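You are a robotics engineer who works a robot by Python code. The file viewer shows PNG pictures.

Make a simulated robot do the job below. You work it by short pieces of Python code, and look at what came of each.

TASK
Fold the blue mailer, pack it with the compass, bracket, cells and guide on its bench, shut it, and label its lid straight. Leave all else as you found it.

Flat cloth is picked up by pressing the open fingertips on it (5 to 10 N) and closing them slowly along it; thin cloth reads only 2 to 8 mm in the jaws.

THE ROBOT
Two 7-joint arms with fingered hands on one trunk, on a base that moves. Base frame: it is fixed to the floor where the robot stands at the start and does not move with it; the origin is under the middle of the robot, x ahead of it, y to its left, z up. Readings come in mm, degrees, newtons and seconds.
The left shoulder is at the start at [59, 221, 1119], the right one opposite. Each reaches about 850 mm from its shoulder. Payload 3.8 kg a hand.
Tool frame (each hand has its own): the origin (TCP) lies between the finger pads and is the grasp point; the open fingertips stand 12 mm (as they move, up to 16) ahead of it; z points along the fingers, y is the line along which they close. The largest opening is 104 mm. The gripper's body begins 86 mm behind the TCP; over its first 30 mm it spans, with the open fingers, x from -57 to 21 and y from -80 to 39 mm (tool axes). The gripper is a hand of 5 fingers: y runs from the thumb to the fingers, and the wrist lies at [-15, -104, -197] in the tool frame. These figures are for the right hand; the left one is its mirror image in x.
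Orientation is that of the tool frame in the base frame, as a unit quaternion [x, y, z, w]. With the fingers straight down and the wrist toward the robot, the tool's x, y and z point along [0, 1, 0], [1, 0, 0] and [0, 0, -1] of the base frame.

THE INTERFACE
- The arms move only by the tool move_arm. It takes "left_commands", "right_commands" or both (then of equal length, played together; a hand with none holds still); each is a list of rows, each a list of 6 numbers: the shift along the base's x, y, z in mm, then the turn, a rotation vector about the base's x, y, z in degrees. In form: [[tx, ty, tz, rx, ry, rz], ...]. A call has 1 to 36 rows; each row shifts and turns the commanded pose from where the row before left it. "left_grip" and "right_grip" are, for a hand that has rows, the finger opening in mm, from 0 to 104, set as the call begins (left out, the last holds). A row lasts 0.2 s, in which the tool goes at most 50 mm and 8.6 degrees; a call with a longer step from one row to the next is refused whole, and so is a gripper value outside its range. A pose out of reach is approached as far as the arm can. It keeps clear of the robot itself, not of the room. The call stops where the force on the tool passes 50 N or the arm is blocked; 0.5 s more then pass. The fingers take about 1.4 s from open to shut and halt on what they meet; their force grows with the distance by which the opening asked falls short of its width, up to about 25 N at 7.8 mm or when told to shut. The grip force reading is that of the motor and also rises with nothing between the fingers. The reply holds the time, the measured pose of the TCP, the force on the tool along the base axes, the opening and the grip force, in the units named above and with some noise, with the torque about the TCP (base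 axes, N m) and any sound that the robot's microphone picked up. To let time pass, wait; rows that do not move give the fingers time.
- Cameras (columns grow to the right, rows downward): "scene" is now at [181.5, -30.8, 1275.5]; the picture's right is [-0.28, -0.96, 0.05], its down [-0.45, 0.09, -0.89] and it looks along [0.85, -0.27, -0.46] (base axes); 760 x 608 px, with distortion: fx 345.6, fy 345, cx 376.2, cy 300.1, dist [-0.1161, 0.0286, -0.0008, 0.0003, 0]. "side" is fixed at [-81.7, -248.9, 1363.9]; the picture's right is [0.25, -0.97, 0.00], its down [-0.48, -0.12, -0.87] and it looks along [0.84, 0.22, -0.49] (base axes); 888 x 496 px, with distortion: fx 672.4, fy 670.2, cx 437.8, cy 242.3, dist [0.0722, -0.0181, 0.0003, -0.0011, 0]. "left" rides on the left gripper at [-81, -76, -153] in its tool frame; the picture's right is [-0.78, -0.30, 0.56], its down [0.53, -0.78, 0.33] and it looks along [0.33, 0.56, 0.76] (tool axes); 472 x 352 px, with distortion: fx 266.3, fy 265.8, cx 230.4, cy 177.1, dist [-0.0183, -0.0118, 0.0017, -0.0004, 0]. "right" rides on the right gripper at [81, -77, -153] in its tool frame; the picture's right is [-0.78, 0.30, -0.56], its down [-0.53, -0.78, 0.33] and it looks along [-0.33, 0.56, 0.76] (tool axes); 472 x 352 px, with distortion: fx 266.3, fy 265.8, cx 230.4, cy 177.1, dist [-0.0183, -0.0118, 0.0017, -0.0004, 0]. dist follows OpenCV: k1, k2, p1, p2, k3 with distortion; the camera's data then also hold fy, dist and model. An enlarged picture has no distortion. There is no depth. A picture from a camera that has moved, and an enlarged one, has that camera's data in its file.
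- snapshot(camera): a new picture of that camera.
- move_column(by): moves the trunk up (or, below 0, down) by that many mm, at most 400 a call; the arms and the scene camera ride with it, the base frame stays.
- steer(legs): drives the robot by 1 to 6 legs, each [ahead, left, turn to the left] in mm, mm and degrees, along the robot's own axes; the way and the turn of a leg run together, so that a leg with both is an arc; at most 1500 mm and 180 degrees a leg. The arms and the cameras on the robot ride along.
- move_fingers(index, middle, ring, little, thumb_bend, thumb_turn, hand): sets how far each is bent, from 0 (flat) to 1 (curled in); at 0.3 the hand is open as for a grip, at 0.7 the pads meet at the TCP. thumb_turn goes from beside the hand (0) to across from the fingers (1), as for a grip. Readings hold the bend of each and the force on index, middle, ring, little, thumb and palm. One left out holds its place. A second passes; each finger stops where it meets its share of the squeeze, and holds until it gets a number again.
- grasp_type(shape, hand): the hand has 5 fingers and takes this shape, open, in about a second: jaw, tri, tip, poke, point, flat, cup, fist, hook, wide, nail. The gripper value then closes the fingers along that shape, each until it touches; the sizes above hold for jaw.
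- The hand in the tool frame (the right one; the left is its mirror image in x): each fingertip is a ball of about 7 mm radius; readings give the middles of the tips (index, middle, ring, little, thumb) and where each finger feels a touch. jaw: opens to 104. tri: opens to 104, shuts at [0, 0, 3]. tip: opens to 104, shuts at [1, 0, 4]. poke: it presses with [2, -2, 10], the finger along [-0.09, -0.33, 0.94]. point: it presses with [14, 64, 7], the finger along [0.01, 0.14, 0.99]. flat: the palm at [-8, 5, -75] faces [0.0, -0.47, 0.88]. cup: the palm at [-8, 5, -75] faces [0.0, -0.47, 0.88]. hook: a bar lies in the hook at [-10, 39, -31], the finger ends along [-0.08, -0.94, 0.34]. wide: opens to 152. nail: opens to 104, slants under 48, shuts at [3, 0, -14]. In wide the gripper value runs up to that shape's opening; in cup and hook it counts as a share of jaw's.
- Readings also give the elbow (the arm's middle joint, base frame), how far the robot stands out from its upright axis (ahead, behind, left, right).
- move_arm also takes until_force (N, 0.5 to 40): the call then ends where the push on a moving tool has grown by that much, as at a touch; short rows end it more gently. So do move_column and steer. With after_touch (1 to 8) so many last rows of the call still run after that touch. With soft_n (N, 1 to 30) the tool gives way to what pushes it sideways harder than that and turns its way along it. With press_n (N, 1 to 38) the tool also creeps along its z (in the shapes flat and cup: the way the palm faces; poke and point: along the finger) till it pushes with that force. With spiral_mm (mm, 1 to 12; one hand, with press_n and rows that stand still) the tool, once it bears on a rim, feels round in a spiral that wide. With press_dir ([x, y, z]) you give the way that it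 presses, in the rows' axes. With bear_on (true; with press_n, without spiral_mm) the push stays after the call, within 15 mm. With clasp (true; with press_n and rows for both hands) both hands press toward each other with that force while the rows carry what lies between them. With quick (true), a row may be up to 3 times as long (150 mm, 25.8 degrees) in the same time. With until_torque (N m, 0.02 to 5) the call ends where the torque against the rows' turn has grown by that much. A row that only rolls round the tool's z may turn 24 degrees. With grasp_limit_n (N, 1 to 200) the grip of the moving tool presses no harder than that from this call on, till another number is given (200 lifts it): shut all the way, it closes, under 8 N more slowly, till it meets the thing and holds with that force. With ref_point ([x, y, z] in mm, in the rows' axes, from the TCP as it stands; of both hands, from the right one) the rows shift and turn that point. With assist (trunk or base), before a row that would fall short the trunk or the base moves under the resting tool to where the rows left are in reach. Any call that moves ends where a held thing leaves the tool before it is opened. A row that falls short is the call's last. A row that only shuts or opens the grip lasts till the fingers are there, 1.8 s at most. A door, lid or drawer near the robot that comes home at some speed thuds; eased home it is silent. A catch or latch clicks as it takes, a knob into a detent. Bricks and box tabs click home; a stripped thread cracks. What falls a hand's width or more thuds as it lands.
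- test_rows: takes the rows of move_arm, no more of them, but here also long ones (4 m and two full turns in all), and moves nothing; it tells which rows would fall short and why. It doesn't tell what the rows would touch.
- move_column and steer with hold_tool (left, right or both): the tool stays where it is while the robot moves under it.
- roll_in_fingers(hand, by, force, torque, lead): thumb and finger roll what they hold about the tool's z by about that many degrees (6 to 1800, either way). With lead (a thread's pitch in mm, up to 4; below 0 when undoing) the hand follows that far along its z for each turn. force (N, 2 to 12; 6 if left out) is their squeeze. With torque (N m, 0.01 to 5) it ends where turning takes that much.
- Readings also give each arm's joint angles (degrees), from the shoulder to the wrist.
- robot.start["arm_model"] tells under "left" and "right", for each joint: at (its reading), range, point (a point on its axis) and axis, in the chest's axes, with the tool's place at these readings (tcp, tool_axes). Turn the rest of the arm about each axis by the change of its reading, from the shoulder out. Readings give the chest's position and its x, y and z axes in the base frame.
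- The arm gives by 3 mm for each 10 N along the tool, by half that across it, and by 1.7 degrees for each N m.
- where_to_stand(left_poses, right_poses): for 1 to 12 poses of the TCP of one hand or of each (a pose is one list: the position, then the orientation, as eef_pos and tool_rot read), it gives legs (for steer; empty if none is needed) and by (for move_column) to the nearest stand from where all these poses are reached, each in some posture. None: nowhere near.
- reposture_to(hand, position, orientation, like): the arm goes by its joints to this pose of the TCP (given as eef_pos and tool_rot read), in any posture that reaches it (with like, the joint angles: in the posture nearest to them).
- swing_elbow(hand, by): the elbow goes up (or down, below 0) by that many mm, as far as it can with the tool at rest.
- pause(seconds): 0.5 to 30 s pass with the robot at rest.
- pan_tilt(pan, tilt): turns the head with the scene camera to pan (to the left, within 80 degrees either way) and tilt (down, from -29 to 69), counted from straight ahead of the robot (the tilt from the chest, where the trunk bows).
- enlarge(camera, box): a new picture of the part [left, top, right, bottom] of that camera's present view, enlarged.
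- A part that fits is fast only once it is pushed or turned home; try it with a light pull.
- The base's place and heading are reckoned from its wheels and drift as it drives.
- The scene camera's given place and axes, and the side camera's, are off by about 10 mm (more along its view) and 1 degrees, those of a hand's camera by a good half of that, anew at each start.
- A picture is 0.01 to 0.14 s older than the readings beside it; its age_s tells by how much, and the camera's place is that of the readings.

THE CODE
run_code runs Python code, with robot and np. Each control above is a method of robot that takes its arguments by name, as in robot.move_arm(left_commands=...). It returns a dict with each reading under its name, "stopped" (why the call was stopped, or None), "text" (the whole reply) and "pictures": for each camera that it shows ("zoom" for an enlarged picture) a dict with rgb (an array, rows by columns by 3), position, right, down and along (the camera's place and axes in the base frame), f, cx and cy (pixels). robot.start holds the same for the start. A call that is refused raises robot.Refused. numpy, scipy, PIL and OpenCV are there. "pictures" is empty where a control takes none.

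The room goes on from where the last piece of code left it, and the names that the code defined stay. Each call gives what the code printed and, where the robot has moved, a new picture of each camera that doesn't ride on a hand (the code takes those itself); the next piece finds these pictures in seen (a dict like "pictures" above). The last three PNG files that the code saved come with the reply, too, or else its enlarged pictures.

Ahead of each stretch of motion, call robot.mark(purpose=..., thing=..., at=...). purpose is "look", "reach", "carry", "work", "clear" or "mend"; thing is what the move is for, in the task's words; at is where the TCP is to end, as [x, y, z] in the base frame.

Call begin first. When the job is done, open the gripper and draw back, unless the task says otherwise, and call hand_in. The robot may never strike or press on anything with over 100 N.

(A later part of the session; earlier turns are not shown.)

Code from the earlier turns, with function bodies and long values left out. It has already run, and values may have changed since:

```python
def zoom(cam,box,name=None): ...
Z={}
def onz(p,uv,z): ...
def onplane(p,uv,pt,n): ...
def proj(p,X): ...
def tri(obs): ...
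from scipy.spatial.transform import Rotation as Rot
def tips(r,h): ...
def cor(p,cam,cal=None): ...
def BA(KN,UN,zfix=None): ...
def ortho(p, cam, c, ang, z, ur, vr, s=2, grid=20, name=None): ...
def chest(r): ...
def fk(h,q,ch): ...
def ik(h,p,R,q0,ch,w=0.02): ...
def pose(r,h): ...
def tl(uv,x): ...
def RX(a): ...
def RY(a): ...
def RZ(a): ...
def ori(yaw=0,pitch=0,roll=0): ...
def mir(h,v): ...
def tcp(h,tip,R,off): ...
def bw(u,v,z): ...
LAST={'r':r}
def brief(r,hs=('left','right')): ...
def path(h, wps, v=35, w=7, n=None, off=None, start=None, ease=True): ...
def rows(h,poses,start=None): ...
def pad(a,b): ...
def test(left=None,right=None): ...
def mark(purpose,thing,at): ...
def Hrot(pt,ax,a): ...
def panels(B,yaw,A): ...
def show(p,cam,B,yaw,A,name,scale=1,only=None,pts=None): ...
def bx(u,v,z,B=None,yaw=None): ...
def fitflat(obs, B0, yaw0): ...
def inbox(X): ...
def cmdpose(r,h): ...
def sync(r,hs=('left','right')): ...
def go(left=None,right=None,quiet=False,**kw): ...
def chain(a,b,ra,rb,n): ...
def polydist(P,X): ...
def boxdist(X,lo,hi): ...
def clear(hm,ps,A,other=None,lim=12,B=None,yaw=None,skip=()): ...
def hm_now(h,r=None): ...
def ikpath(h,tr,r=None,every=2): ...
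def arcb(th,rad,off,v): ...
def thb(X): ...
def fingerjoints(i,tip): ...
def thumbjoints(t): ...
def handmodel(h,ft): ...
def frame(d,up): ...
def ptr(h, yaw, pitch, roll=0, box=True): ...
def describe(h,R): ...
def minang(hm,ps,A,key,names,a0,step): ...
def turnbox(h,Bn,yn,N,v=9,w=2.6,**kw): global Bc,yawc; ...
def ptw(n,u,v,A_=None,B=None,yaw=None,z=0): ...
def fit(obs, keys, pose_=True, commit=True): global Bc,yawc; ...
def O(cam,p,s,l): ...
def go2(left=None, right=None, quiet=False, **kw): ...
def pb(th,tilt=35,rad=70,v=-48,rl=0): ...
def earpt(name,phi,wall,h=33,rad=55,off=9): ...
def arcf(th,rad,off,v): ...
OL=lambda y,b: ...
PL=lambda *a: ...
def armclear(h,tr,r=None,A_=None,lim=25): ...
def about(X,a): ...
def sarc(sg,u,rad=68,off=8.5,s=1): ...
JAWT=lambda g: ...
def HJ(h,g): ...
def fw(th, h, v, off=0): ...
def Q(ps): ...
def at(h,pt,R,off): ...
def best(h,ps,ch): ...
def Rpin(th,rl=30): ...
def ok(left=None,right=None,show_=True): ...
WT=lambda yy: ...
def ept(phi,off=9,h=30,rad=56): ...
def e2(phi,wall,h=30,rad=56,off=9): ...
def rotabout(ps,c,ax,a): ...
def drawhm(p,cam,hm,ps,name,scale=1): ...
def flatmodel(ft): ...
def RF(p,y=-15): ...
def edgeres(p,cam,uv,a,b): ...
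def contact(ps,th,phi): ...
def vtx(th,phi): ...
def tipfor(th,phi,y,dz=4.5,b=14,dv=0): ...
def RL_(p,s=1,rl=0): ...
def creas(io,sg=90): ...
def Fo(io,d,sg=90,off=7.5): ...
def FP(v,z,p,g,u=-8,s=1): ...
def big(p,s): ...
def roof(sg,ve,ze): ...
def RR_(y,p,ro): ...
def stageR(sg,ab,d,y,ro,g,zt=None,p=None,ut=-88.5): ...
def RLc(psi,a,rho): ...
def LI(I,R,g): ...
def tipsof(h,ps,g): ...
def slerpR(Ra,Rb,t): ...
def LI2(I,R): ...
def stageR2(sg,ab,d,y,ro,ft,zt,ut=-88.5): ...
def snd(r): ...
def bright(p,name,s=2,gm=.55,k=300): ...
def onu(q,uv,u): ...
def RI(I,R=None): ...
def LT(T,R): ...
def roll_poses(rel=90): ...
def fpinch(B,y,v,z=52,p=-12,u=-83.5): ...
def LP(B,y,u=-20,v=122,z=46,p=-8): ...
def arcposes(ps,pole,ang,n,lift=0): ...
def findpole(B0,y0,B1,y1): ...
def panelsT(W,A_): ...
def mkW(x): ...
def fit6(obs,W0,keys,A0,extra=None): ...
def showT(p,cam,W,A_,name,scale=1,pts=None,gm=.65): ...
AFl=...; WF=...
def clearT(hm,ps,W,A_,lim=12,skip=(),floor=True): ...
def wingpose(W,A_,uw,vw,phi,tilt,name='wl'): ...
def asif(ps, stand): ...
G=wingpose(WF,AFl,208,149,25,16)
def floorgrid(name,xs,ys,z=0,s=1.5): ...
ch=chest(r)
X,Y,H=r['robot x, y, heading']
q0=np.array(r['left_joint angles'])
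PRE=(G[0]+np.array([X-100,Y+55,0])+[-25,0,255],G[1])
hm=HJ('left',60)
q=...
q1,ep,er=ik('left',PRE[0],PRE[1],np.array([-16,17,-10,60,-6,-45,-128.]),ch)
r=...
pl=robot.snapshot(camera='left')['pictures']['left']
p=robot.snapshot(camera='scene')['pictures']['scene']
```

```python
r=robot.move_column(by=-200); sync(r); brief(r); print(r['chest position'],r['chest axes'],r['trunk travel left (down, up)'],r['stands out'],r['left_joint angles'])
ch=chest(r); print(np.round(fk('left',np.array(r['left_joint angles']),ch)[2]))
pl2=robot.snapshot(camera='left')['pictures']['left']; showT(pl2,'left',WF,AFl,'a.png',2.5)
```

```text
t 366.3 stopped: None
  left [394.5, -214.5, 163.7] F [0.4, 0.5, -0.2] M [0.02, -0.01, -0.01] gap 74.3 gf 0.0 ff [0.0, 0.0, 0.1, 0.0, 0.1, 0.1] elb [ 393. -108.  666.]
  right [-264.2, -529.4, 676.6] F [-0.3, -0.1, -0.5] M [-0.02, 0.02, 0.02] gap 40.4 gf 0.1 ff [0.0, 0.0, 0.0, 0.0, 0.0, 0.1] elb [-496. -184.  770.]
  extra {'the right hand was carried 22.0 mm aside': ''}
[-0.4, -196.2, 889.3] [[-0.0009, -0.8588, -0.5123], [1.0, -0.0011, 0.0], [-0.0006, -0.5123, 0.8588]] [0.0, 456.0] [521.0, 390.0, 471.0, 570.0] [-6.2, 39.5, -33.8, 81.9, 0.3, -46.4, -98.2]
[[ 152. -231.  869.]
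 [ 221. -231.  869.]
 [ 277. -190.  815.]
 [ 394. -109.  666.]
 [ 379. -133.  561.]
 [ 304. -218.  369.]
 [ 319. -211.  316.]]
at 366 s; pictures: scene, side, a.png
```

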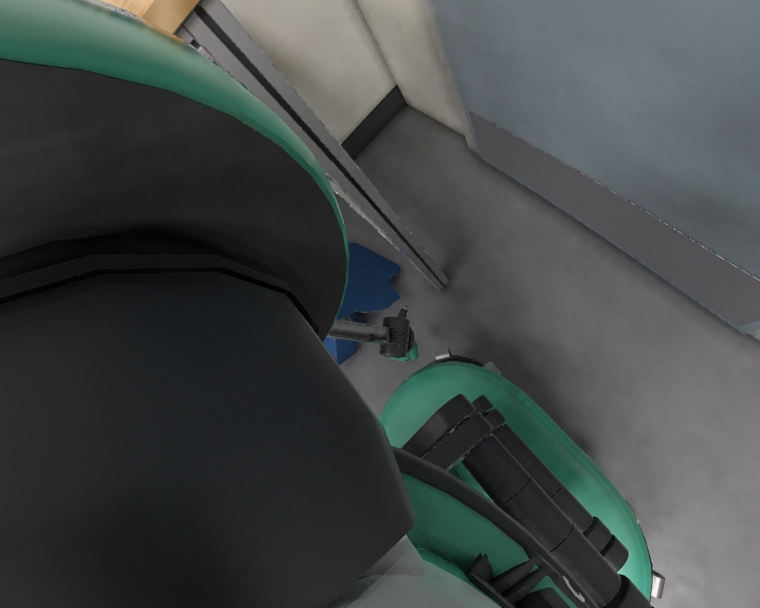

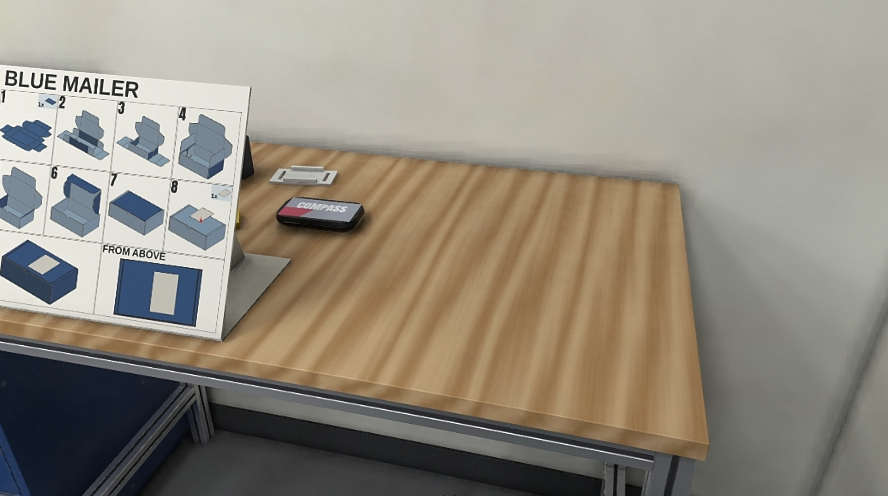

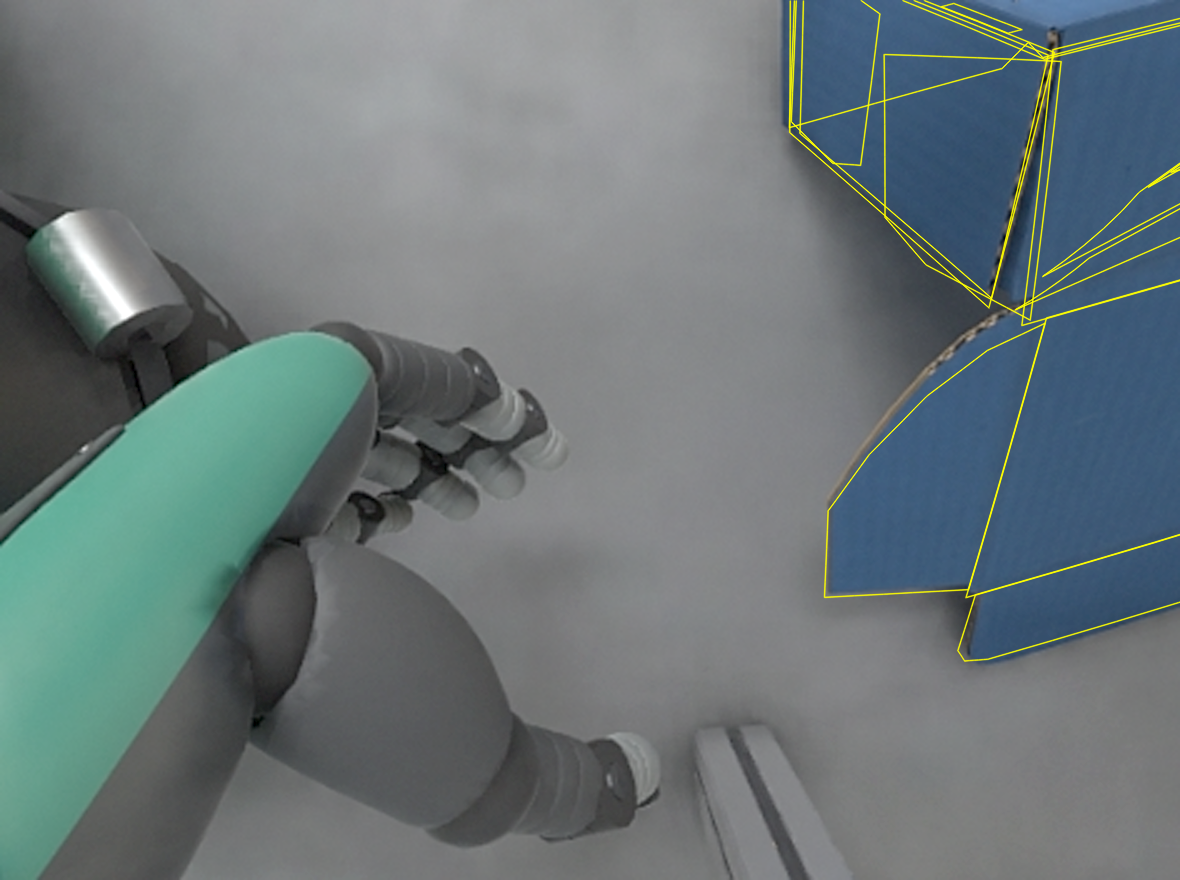

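```python
Z['sheet_above']=zoom('side',[90,235,235,335]); bright(Z['sheet_above'],'a.png',1.4,.9,255)
Z['sheet_all']=zoom('side',[0,60,260,345]); bright(Z['sheet_all'],'b.png',1.8,.9,255)
Z['side_items']=zoom('side',[225,140,385,245])
Z['side_free']=robot.snapshot(camera='side')['pictures']['side']
obs2=O('left',pl,2.5,[(702,131,'base',-79,126),(798,232,'base',79,126),(1040,34,'base',-79,-125),(708,230,'sl',-80,203),(795,347,'sl',80,203),(718,458,'wl',222,182),(724,515,'wl',280,182),(1106,437,'lid',309.5,-114.5)])
obs2+=O('left',pl2,2.5,[(1053,30,'base',79,126),(784,125,'sl',-80,203),(993,293,'sl',80,203),(827,506,'wl',222,182),(826,596,'wl',280,182),(970,598,'lid',309.5,114.5)])
WF2,AF2=fit6(obs2,WF,['back','lid','wl'],dict(AFl),extra=lambda PN:[0.7*(PN['front'][0][1,2]-2),0.7*(PN['front'][0][5,2]-2),0.7*(PN['tuck'][0][3,2]-1),0.7*(PN['tuck'][0][4,2]-1)])
G2=wingpose(WF2,AF2,208,149,25,16); print(np.round(G2[0]),np.round(G[0]))
showT(pl2,'left',WF2,AF2,'c.png',2.5)
```

```text
res [-0.6 -0.2 -1.6  0.4 -0.9  2.7  0.5 -1.3 -1.2 -0.7  0.7 -0.3  1.1 -0.   0.  -0.5  0.3  1.1  0.2  0.  -1.   1.3  1.  -0.6  0.1 -0.3 -0.3 -0.5]
{'back': np.float64(79.5), 'lid': np.float64(5.5), 'wl': np.float64(2.4)}
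[ 518. -186.  109.] [ 518. -190.  108.]
at 366 s; pictures: a.png, b.png, c.png
```

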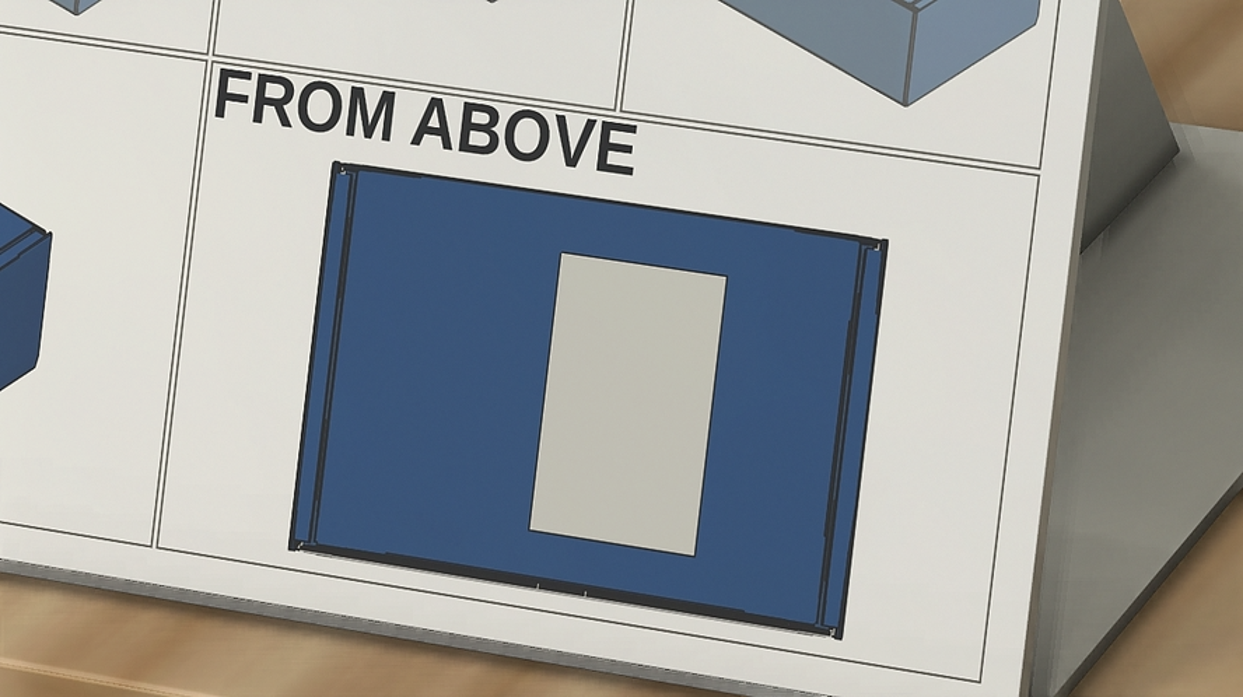

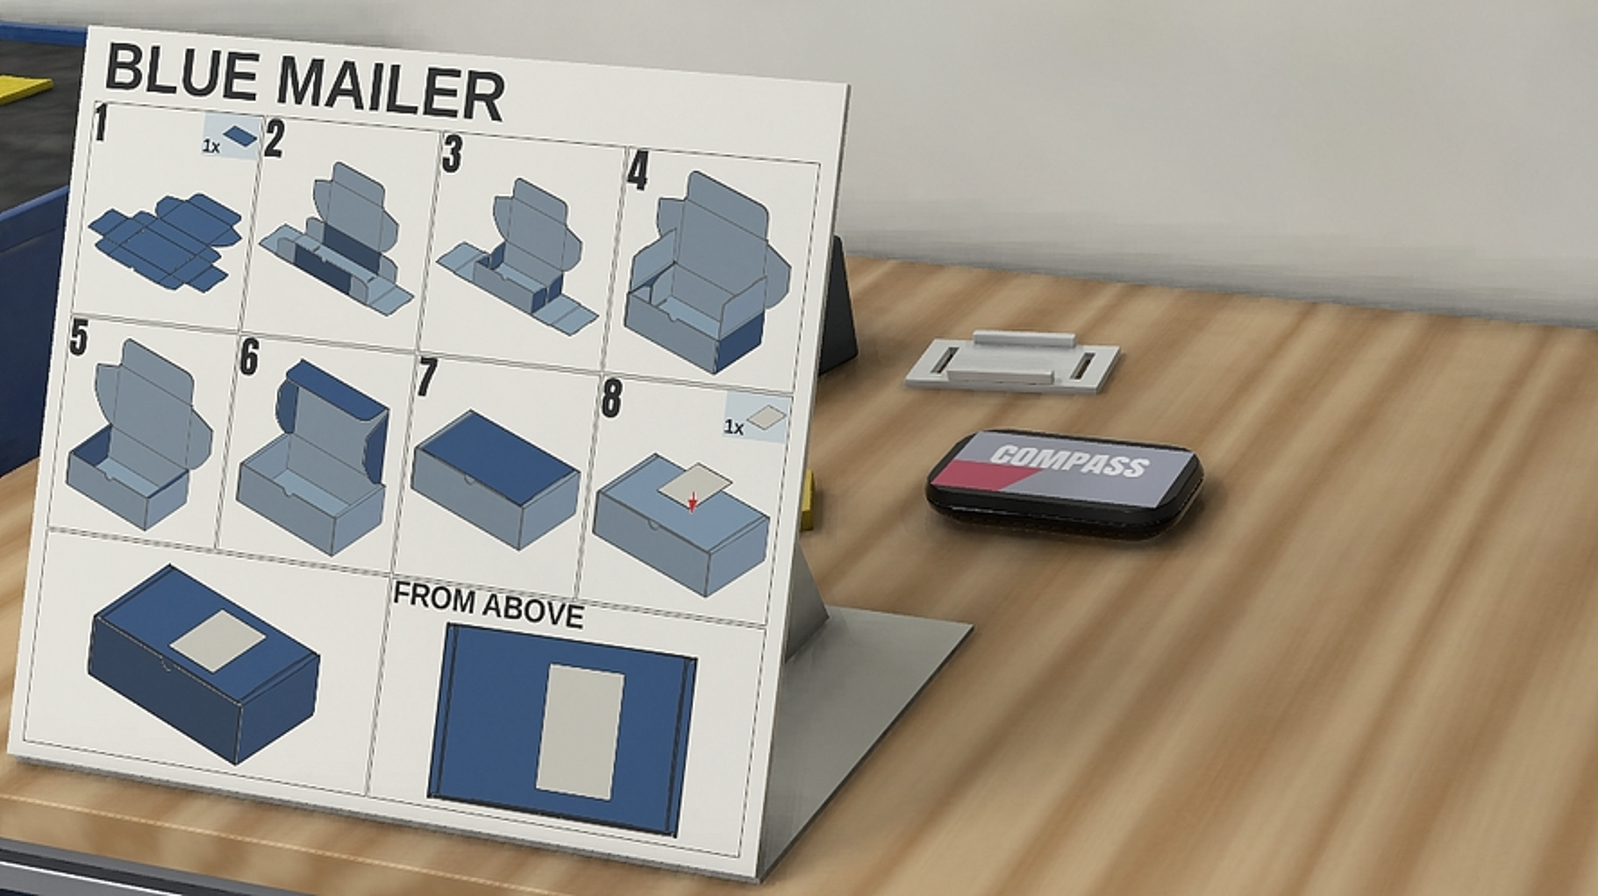

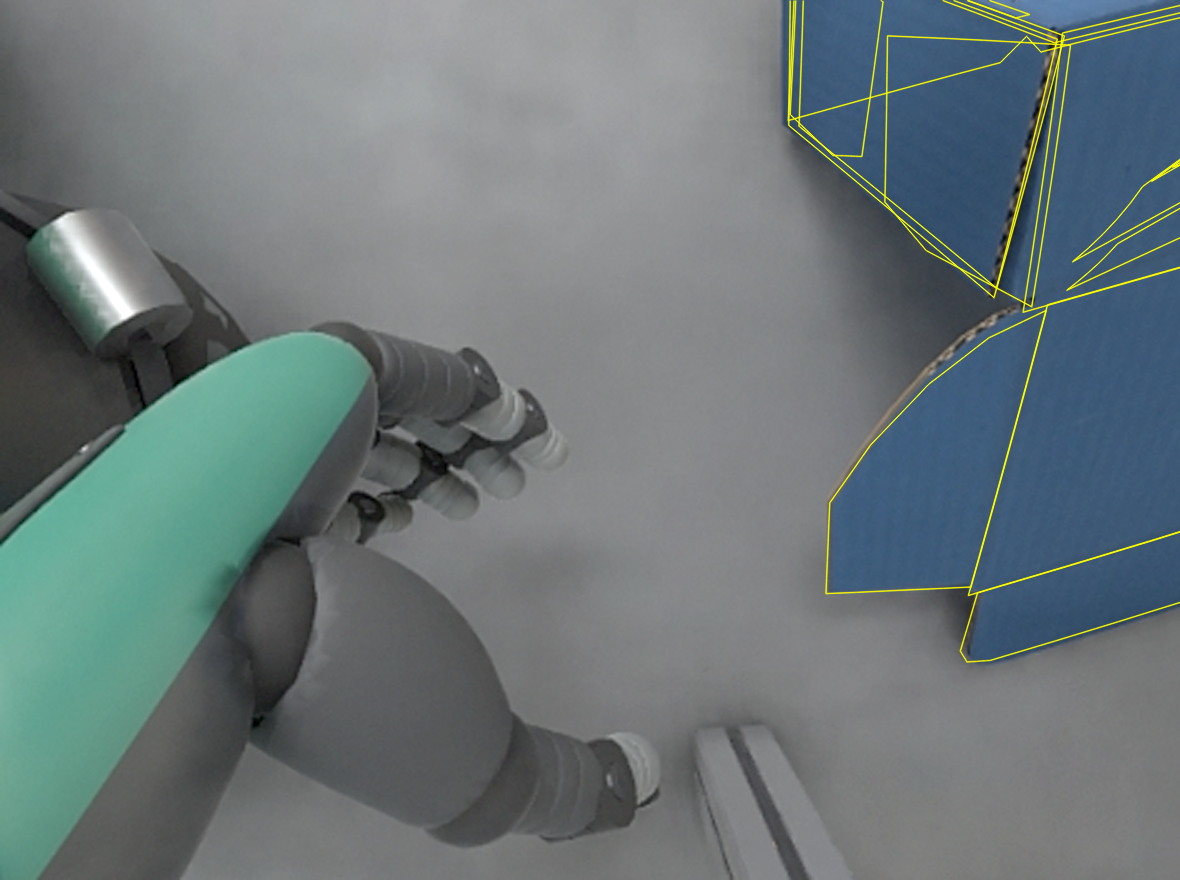

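```python
r=LAST['r']; sync(r); ch=chest(r)
for tilt in (8,14):
    G2=wingpose(WF2,AF2,213,145,25,tilt)
    T=panelsT(WF2,AF2)['wl'][1]; a=np.cos(np.radians(25))*T[:3,0]-np.sin(np.radians(25))*T[:3,1]; outv=T[:3,1]
    p1=(G2[0]-a*50+outv*32,G2[1]); p2=(G2[0]-a*25+outv*6,G2[1])
    tr=path('left',[p1,p2,G2],v=16,w=5)
    print('tilt',tilt,np.round(G2[0]),np.round(G2[0]+G2[1]@mir('left',[-15,-104,-197])))
    for i,ps in enumerate(tr): print(i,np.round(ps[0]),clearT(HJ('left',48),ps,WF2,AF2,16))
    ok(left=tr); ikpath('left',tr,every=4)
```

```text
tilt 8 [ 522. -189.  106.] [ 419. -162.  302.]
0 [ 398. -209.  162.] 
1 [ 405. -198.  157.] 
2 [ 415. -187.  152.] 
3 [ 426. -178.  147.] 
4 [ 438. -170.  141.] 
5 [ 452. -166.  135.] 
6 [ 466. -165.  130.] 
7 [ 481. -168.  126.] 
8 [ 495. -172.  121.] 
9 [ 508. -178.  115.] 
10 [ 518. -185.  109.] 
11 [ 522. -189.  106.] 
12 rows: every row is in reach
   0 [ -7.  39. -34.  81.  -2. -45. -97.] 0.0 elb [ 393. -106.  666.]
   4 [ -9.  34. -30.  67. -21. -32. -85.] 0.0 elb [372. -89. 661.]
   8 [ -3.  33. -30.  52. -24. -21. -83.] 0.0 elb [ 368. -112.  645.]
   11 [  5.  31. -31.  39. -23. -14. -85.] 0.0 elb [ 359. -143.  626.]
tilt 14 [ 522. -189.  106.] [ 430. -182.  309.]
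0 [ 398. -209.  162.] 
1 [ 405. -199.  157.] 
2 [ 415. -187.  152.] 
3 [ 426. -178.  147.] 
4 [ 438. -170.  141.] 
5 [ 452. -166.  136.] 
6 [ 466. -165.  130.] 
7 [ 481. -168.  126.] 
8 [ 495. -172.  122.] 
9 [ 509. -178.  116.] 
10 [ 518. -185.  110.] 
11 [ 522. -189.  106.] 
12 rows: every row is in reach
   0 [ -7.  39. -34.  81.  -0. -45. -98.] 0.0 elb [ 394. -107.  667.]
   4 [ -8.  38. -33.  70.  -7. -33. -94.] 0.0 elb [ 387. -100.  665.]
   8 [ -1.  38. -35.  55.  -2. -23. -97.] 0.0 elb [ 387. -125.  652.]
   11 [   8.   37.  -41.   43.    7.  -17. -104.] 0.0 elb [ 379. -155.  634.]
at 366 s; pictures: scene, side
```

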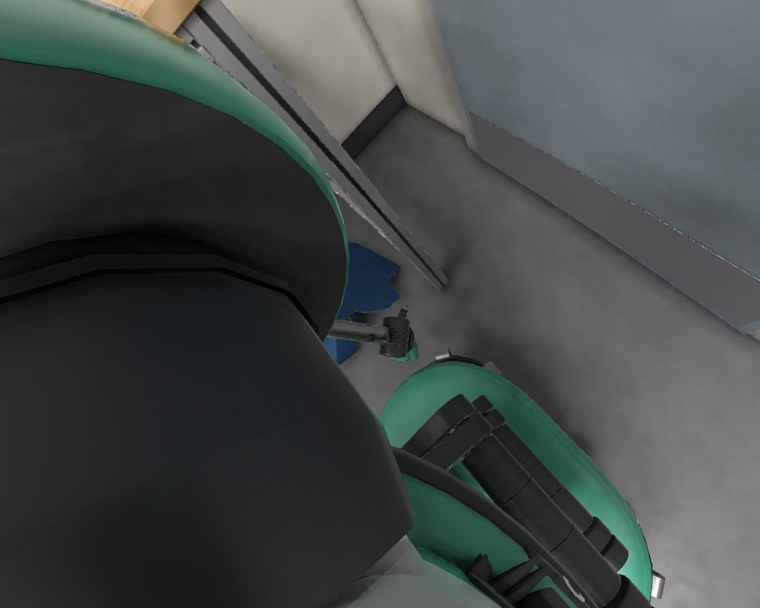

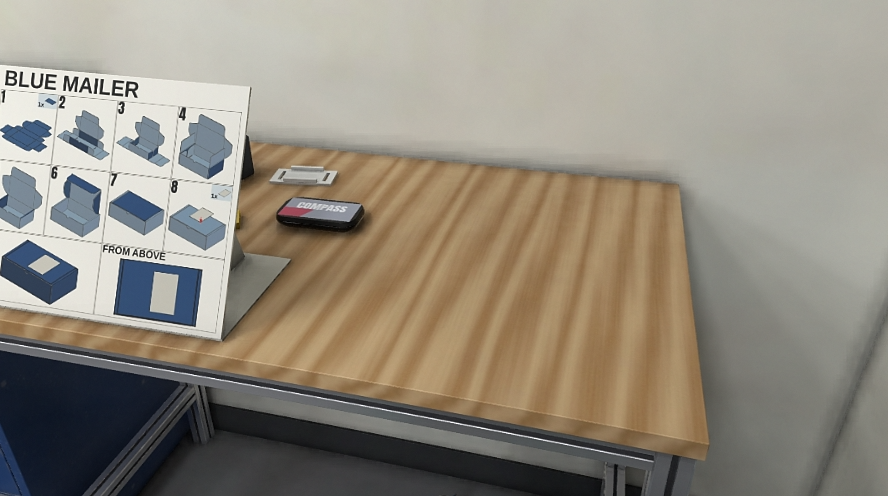

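```python
G2=wingpose(WF2,AF2,213,145,25,6)
p1=(G2[0]-a*50+outv*32,G2[1]); p2=(G2[0]-a*25+outv*6,G2[1])
tr=path('left',[p1,p2,G2],v=16,w=5)
if ok(left=tr):
    mark('mend','mailer on the floor',G2[0])
    r=go2(left=tr+[tr[-1]],left_grip=46); snd(r)
    T=panelsT(WF2,AF2)['wl'][1]; print(np.round((tips(r,'left')-T[:3,3])@T[:3,:3]))
pl3=robot.snapshot(camera='left')['pictures']['left']; showT(pl3,'left',WF2,AF2,'a.png',2.5,pts=tips(r,'left'))
```

```text
12 rows: every row is in reach
t 369.1 stopped: None
  left [520.9, -187.4, 105.4] F [0.1, -0.6, 0.1] M [0.03, 0.0, 0.01] gap 46.7 gf 0.1 ff [0.0, 0.0, 0.0, 0.1, 0.0, 0.1] elb [ 349. -141.  618.]
  right [-262.1, -529.5, 674.4] F [-0.6, 0.0, -1.0] M [-0.02, 0.0, -0.01] gap 40.4 gf 0.1 ff [0.0, 0.0, 0.0, 0.0, 0.1, 0.0] elb [-496. -184.  770.]
  extra {"left joints allow a turn about the tool's z of": [30.0, -30.0]}
SOUND: []
[[206. 142.  30.]
 [213. 158.  30.]
 [217. 174.  30.]
 [211. 194.  29.]
 [214. 146. -32.]]
at 369 s; pictures: scene, side, a.png
```

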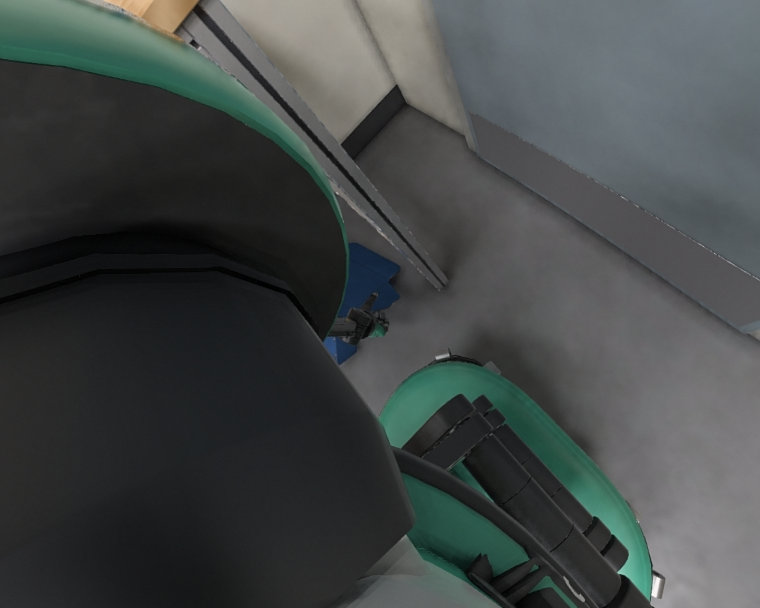

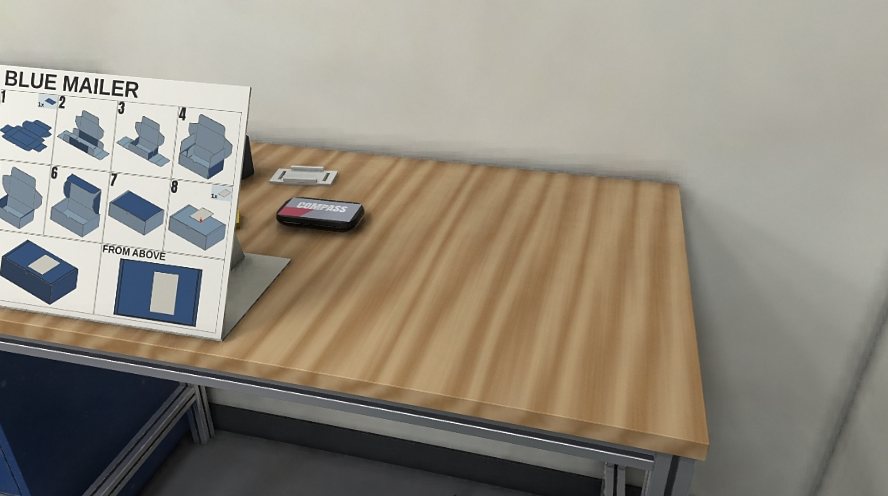

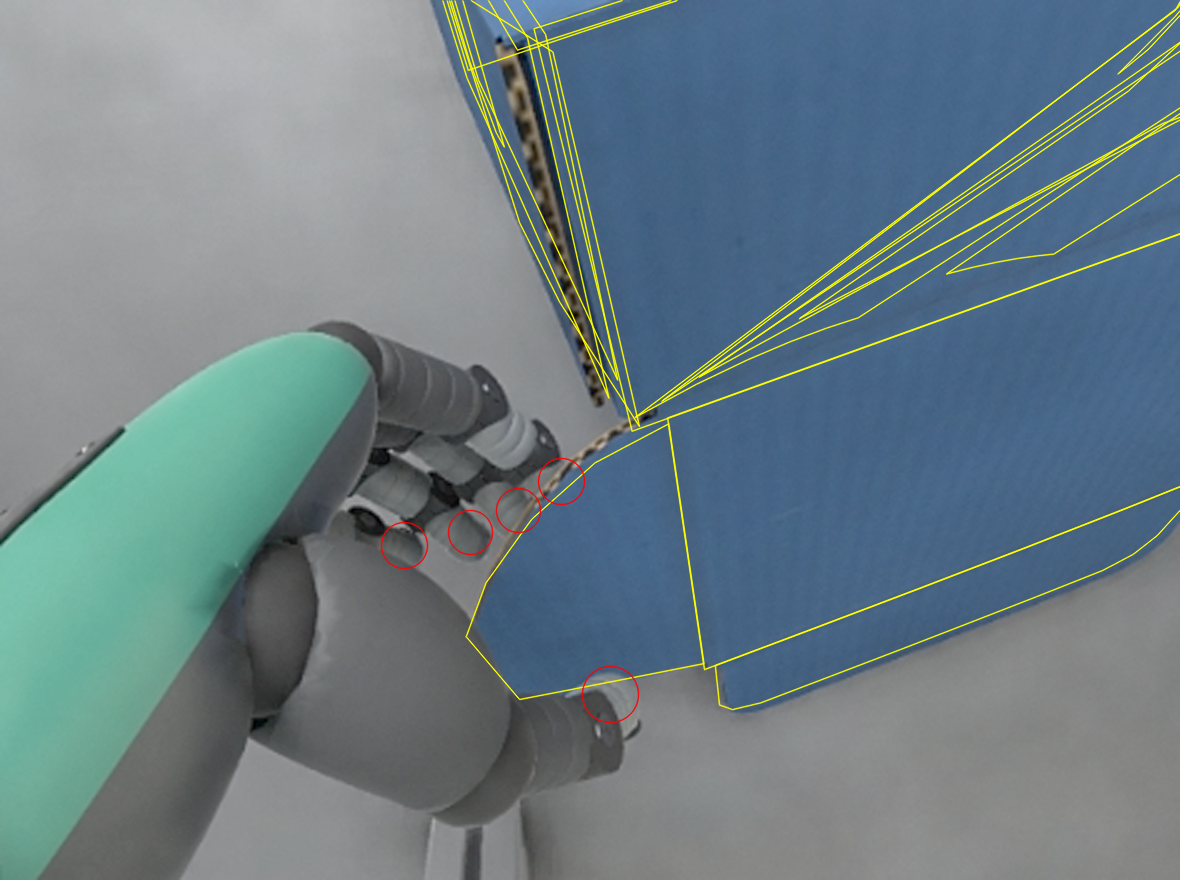

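```python
r=robot.move_arm(left_commands=[[0,0,0,0,0,0]],left_grip=0,grasp_limit_n=200); LAST['r']=r; brief(r,('left',)); print(r['left_fingertips'])
T=panelsT(WF2,AF2)['wl'][1]; print(np.round((tips(r,'left')-T[:3,3])@T[:3,:3]))
pl3=robot.snapshot(camera='left')['pictures']['left']; showT(pl3,'left',WF2,AF2,'a.png',2.5,pts=tips(r,'left'))
```

```text
t 371.7 stopped: None
  left [520.6, -187.8, 105.3] F [-0.2, -0.7, 1.2] M [0.1, -0.03, -0.08] gap 3.3 gf 25.4 ff [7.5, 9.4, 2.6, 0.0, 20.2, 0.0] elb [ 349. -141.  618.]
  extra {'left_mean force': [-0.06, -0.06, -0.13], 'left_touch': [[-5.7, 3.4, 1.5], [10.0, 0.9, 3.6], [26.5, -0.9, 0.0], None, [-1.0, -1.6, 2.1]], 'right_mean force': [0.12, 0.15, 0.15], "left joints allow a turn about the tool's z of": [30.0, -30.0]}
[[-5.4, 8.0, 2.8], [10.2, 5.5, 4.3], [27.0, 3.7, 0.3], [41.6, 6.4, -11.9], [-0.7, -4.0, 1.9]]
[[207. 143.   7.]
 [215. 156.   5.]
 [219. 173.   3.]
 [214. 192.   4.]
 [210. 147.  -5.]]
at 372 s; pictures: scene, side, a.png
```

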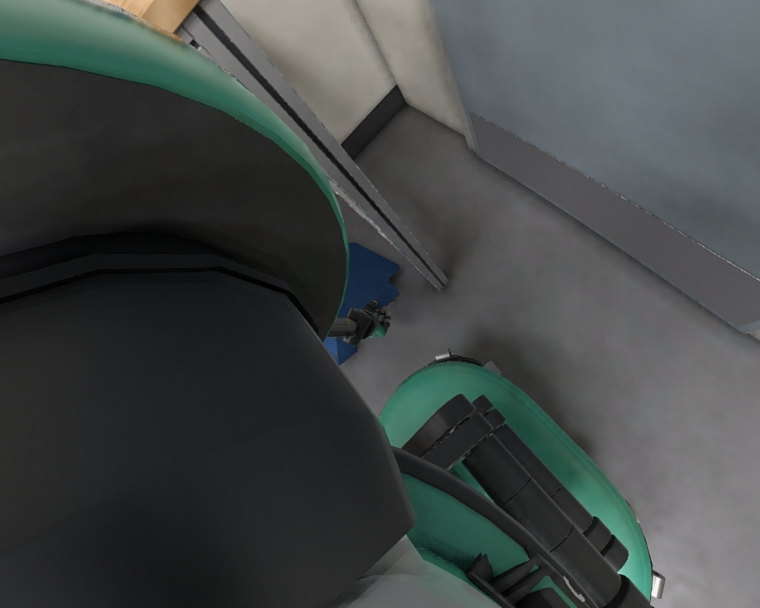

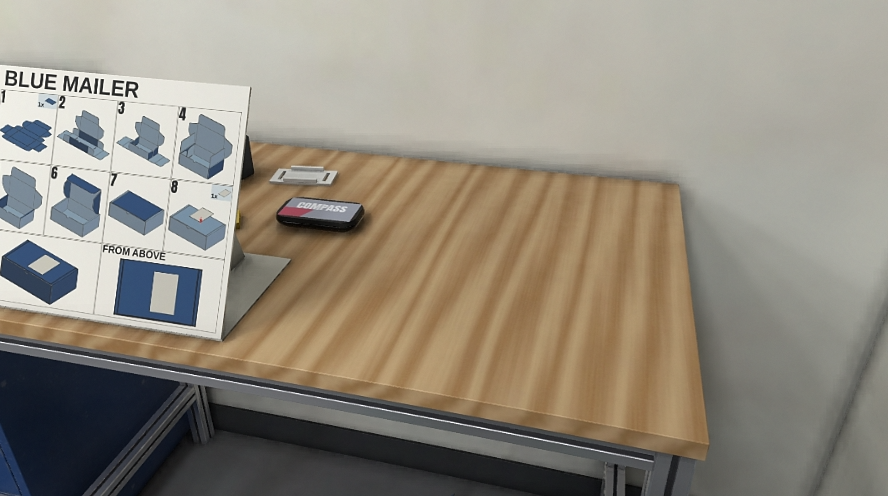

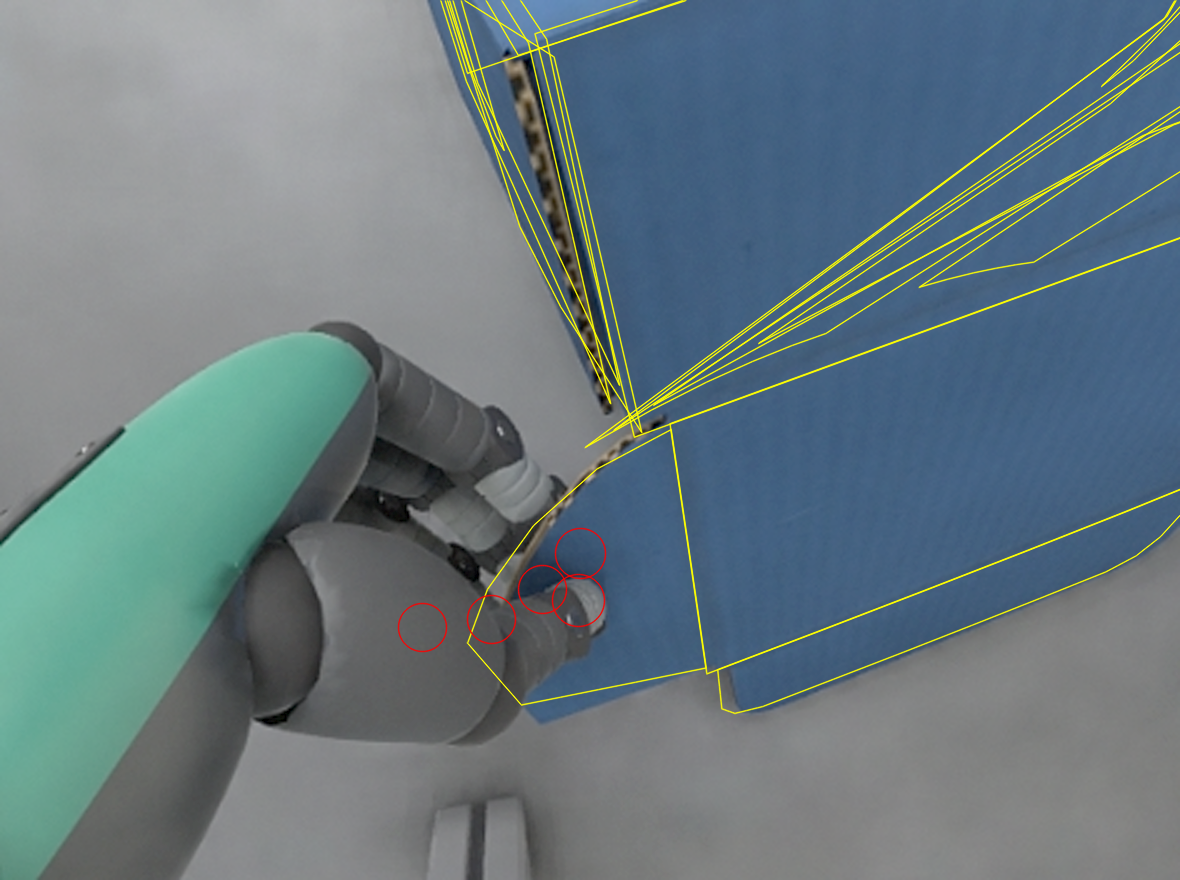

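```python
r=LAST['r']; sync(r); pG,RG=pose(r,'left')
Hg=np.eye(4); Hg[:3,:3]=RG; Hg[:3,3]=pG; REL=np.linalg.inv(Hg)@WF2
com=(WF2@[31,-10,75,1])[:3]; d=com-pG; d/=np.linalg.norm(d)
kax=np.cross(d,[0,0,-1]); ang=np.degrees(np.arccos(-d[2])); kax/=np.linalg.norm(kax); print(np.round(kax,2),ang)
def Rk(a): return Rot.from_rotvec(kax*np.radians(a)).as_matrix()@RG
print(np.round(Rk(ang),2))
def boxat(ps):
    H=np.eye(4); H[:3,:3]=ps[1]; H[:3,3]=ps[0]; return H@REL
def extent(W,A_):
    X=np.concatenate([P for n,(P,T) in panelsT(W,A_).items()]); return np.round(X.min(0)),np.round(X.max(0))
for a in (0,15,30,45,60,75,ang):
    lo_,hi_=extent(boxat((pG*[1,1,0],Rk(a))),AF2); print(round(a),'pinch height',-lo_[2],lo_[:2]-np.round(pG[:2]),hi_-np.round(pG*[1,1,0]))
q=cor(Z['side_free'],'side'); print('cabinet/leg',np.round(onz(q,(205,440),0)),np.round(onplane(q,(85,495),[470,0,0],[1,0,0])) if 'onplane' in globals() else '')
```

```text
[-0.7  0.8  0. ] 84.92447675025291
[[-0.4 -0.9  0.1]
 [-0.1 -0.  -1. ]
 [ 0.9 -0.4 -0.1]]
0 pinch height 104.0 [ -30. -120.] [391. 270.  73.]
15 pinch height 201.0 [ -41. -138.] [385. 254.  52.]
30 pinch height 299.0 [ -61. -153.] [359. 224.  28.]
45 pinch height 377.0 [ -88. -166.] [314. 183.  17.]
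60 pinch height 429.0 [-115. -185.] [254. 147.  26.]
75 pinch height 452.0 [-140. -216.] [183. 125.  42.]
85 pinch height 450.0 [-155. -234.] [132. 114.  51.]
cabinet/leg [1024.  681.    0.] [470. 448. 509.]
at 372 s; pictures: none, as the robot has not moved
```

```python
ch=chest(r); X,Y,H=r['robot x, y, heading']
L1=(np.array([490,-185,195.]),Rk(15))
tr1=path('left',[L1],v=14,w=3)
L2=(np.array([470,-270,380.]),Rk(46)); L3=(np.array([430,-400,540.]),Rk(80))
tr2=path('left',[L2,L3],v=22,w=4.5,start=L1)
ok(left=tr1+tr2); ikpath('left',tr1+tr2,every=3)
for ps in tr2[::4]+[tr2[-1]]: print(np.round(ps[0]),extent(boxat(ps),AF2))
```

```text
30 rows: every row is in reach
   0 [  3.  31. -29.  41. -34. -14. -76.] 0.0 elb [ 358. -133.  629.]
   3 [ -9.  38. -26.  59. -32. -15. -73.] 0.0 elb [390. -99. 669.]
   6 [-21.  41. -18.  72. -36. -13. -69.] 0.0 elb [405. -70. 706.]
   9 [-28.  41. -11.  78. -38.  -9. -68.] 0.0 elb [409. -55. 729.]
   12 [-42.  42.   2.  91. -38.  -1. -66.] 0.0 elb [417. -33. 778.]
   15 [-53.  40.  15. 100. -36.  10. -65.] 0.0 elb [414. -16. 818.]
   18 [-61.  37.  25. 106. -32.  21. -64.] 0.0 elb [408.  -6. 848.]
   21 [-63.  33.  34. 111. -33.  32. -58.] 0.0 elb [394.   6. 860.]
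   24 [-63.  31.  40. 114. -30.  41. -54.] 0.0 elb [387.  11. 862.]
   27 [-61.  31.  43. 117. -24.  46. -50.] 0.0 elb [388.  10. 857.]
   29 [-60.  31.  44. 118. -22.  48. -48.] 0.0 elb [390.   8. 851.]
[ 489. -188.  204.] (array([ 448., -327.,   -7.]), array([874.,  64., 254.]))
[ 483. -218.  280.] (array([ 426., -369.,  -10.]), array([846.,  10., 310.]))
[ 474. -256.  355.] (array([ 393., -419.,   -5.]), array([801., -62., 370.]))
[ 462. -300.  426.] (array([ 356., -476.,   11.]), array([ 738., -147.,  448.]))
[ 445. -353.  491.] (array([ 316., -556.,   45.]), array([ 660., -218.,  526.]))
[ 430. -400.  540.] (array([ 283., -625.,   88.]), array([ 588., -282.,  587.]))
[ 430. -400.  540.] (array([ 283., -625.,   88.]), array([ 588., -282.,  587.]))
at 372 s; pictures: scene, side
```

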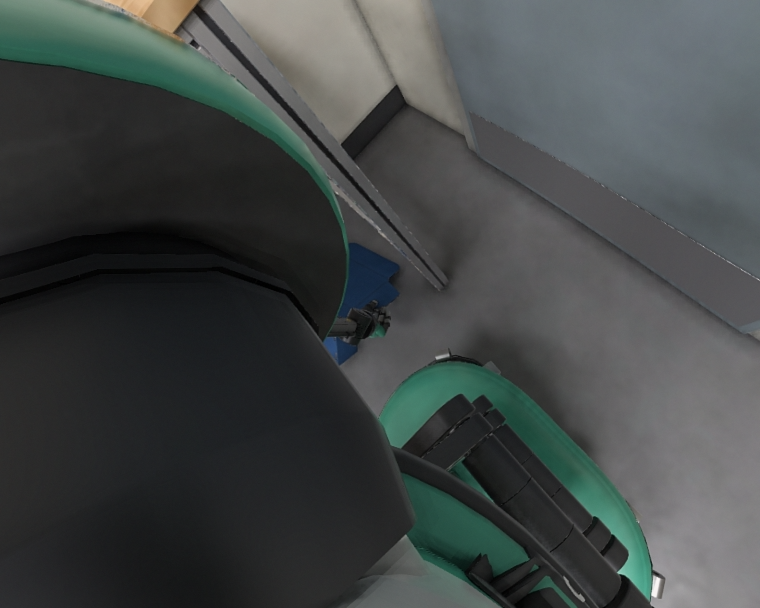

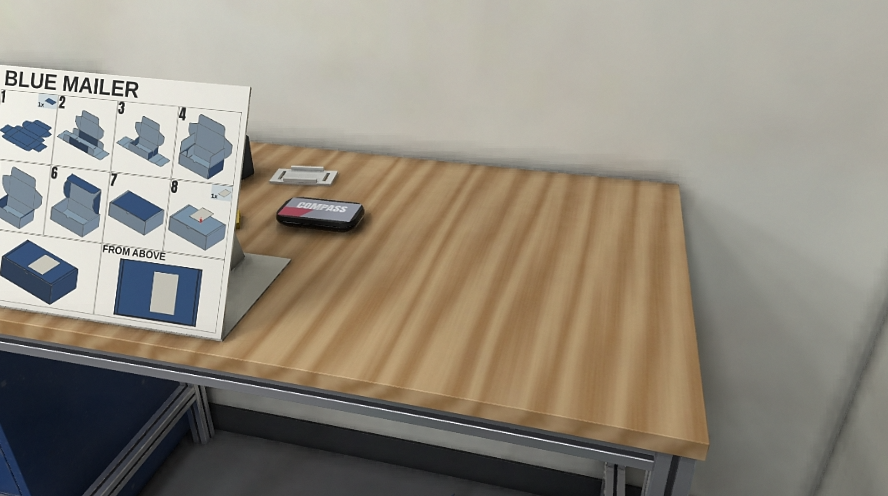

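```python
L1=(np.array([505,-185,148.]),Rk(7))
tr1=path('left',[L1],v=12,w=3)
if ok(left=tr1):
    mark('mend','mailer',[250,-65,148])
    r=go(left=tr1); snd(r)
    pl3=robot.snapshot(camera='left')['pictures']['left']; showT(pl3,'left',boxat(pose(r,'left')),AF2,'a.png',2)
    if not r['stopped'] and r['left_grasp_force']>15:
        r=robot.steer(legs=[[-140,-250,0]]); sync(r); brief(r); print(r['robot x, y, heading']); snd(r)
        pl3=robot.snapshot(camera='left')['pictures']['left']; showT(pl3,'left',boxat(pose(r,'left')),AF2,'b.png',2)
```

```text
6 rows: every row is in reach
t 373.4 stopped: None
  left [505.1, -185.0, 149.1] F [0.0, 0.9, -1.3] M [0.04, -0.07, -0.03] gap 0.9 gf 24.8 ff [9.7, 8.4, 2.1, 0.1, 20.1, 0.0] elb [390. -95. 675.]
  right [-262.1, -529.5, 674.2] F [-1.0, -0.4, -0.1] M [0.01, 0.04, 0.03] gap 40.4 gf 0.1 ff [0.0, 0.0, 0.0, 0.1, 0.0, 0.1] elb [-496. -184.  770.]
  extra {'left_touch': [[-5.8, 4.2, 1.5], [12.9, 0.0, 3.3], [26.3, -2.0, -1.0], None, [1.4, -0.4, 1.2]], "left joints allow a turn about the tool's z of": [70.0, -50.0]}
SOUND: []
t 375.7 stopped: None
  left [259.8, -44.9, 147.9] F [0.3, -0.3, -0.6] M [0.03, -0.08, -0.07] gap 1.0 gf 25.4 ff [10.5, 9.4, 2.3, 0.1, 22.3, 0.0] elb [147.  47. 674.]
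  right [-508.5, -387.5, 675.0] F [-0.6, -0.2, 0.0] M [0.02, -0.01, 0.02] gap 40.4 gf 0.0 ff [0.1, 0.1, 0.1, 0.0, 0.2, 0.0] elb [-738.  -43.  774.]
  extra {'left_touch': [[-7.5, 3.6, 2.1], [11.7, 0.0, 2.8], [26.3, -2.5, -0.9], None, [1.1, -1.1, 3.2]]}
[-246.2, 62.2, -90.1]
SOUND: []
at 376 s; pictures: scene, side, a.png, b.png
```

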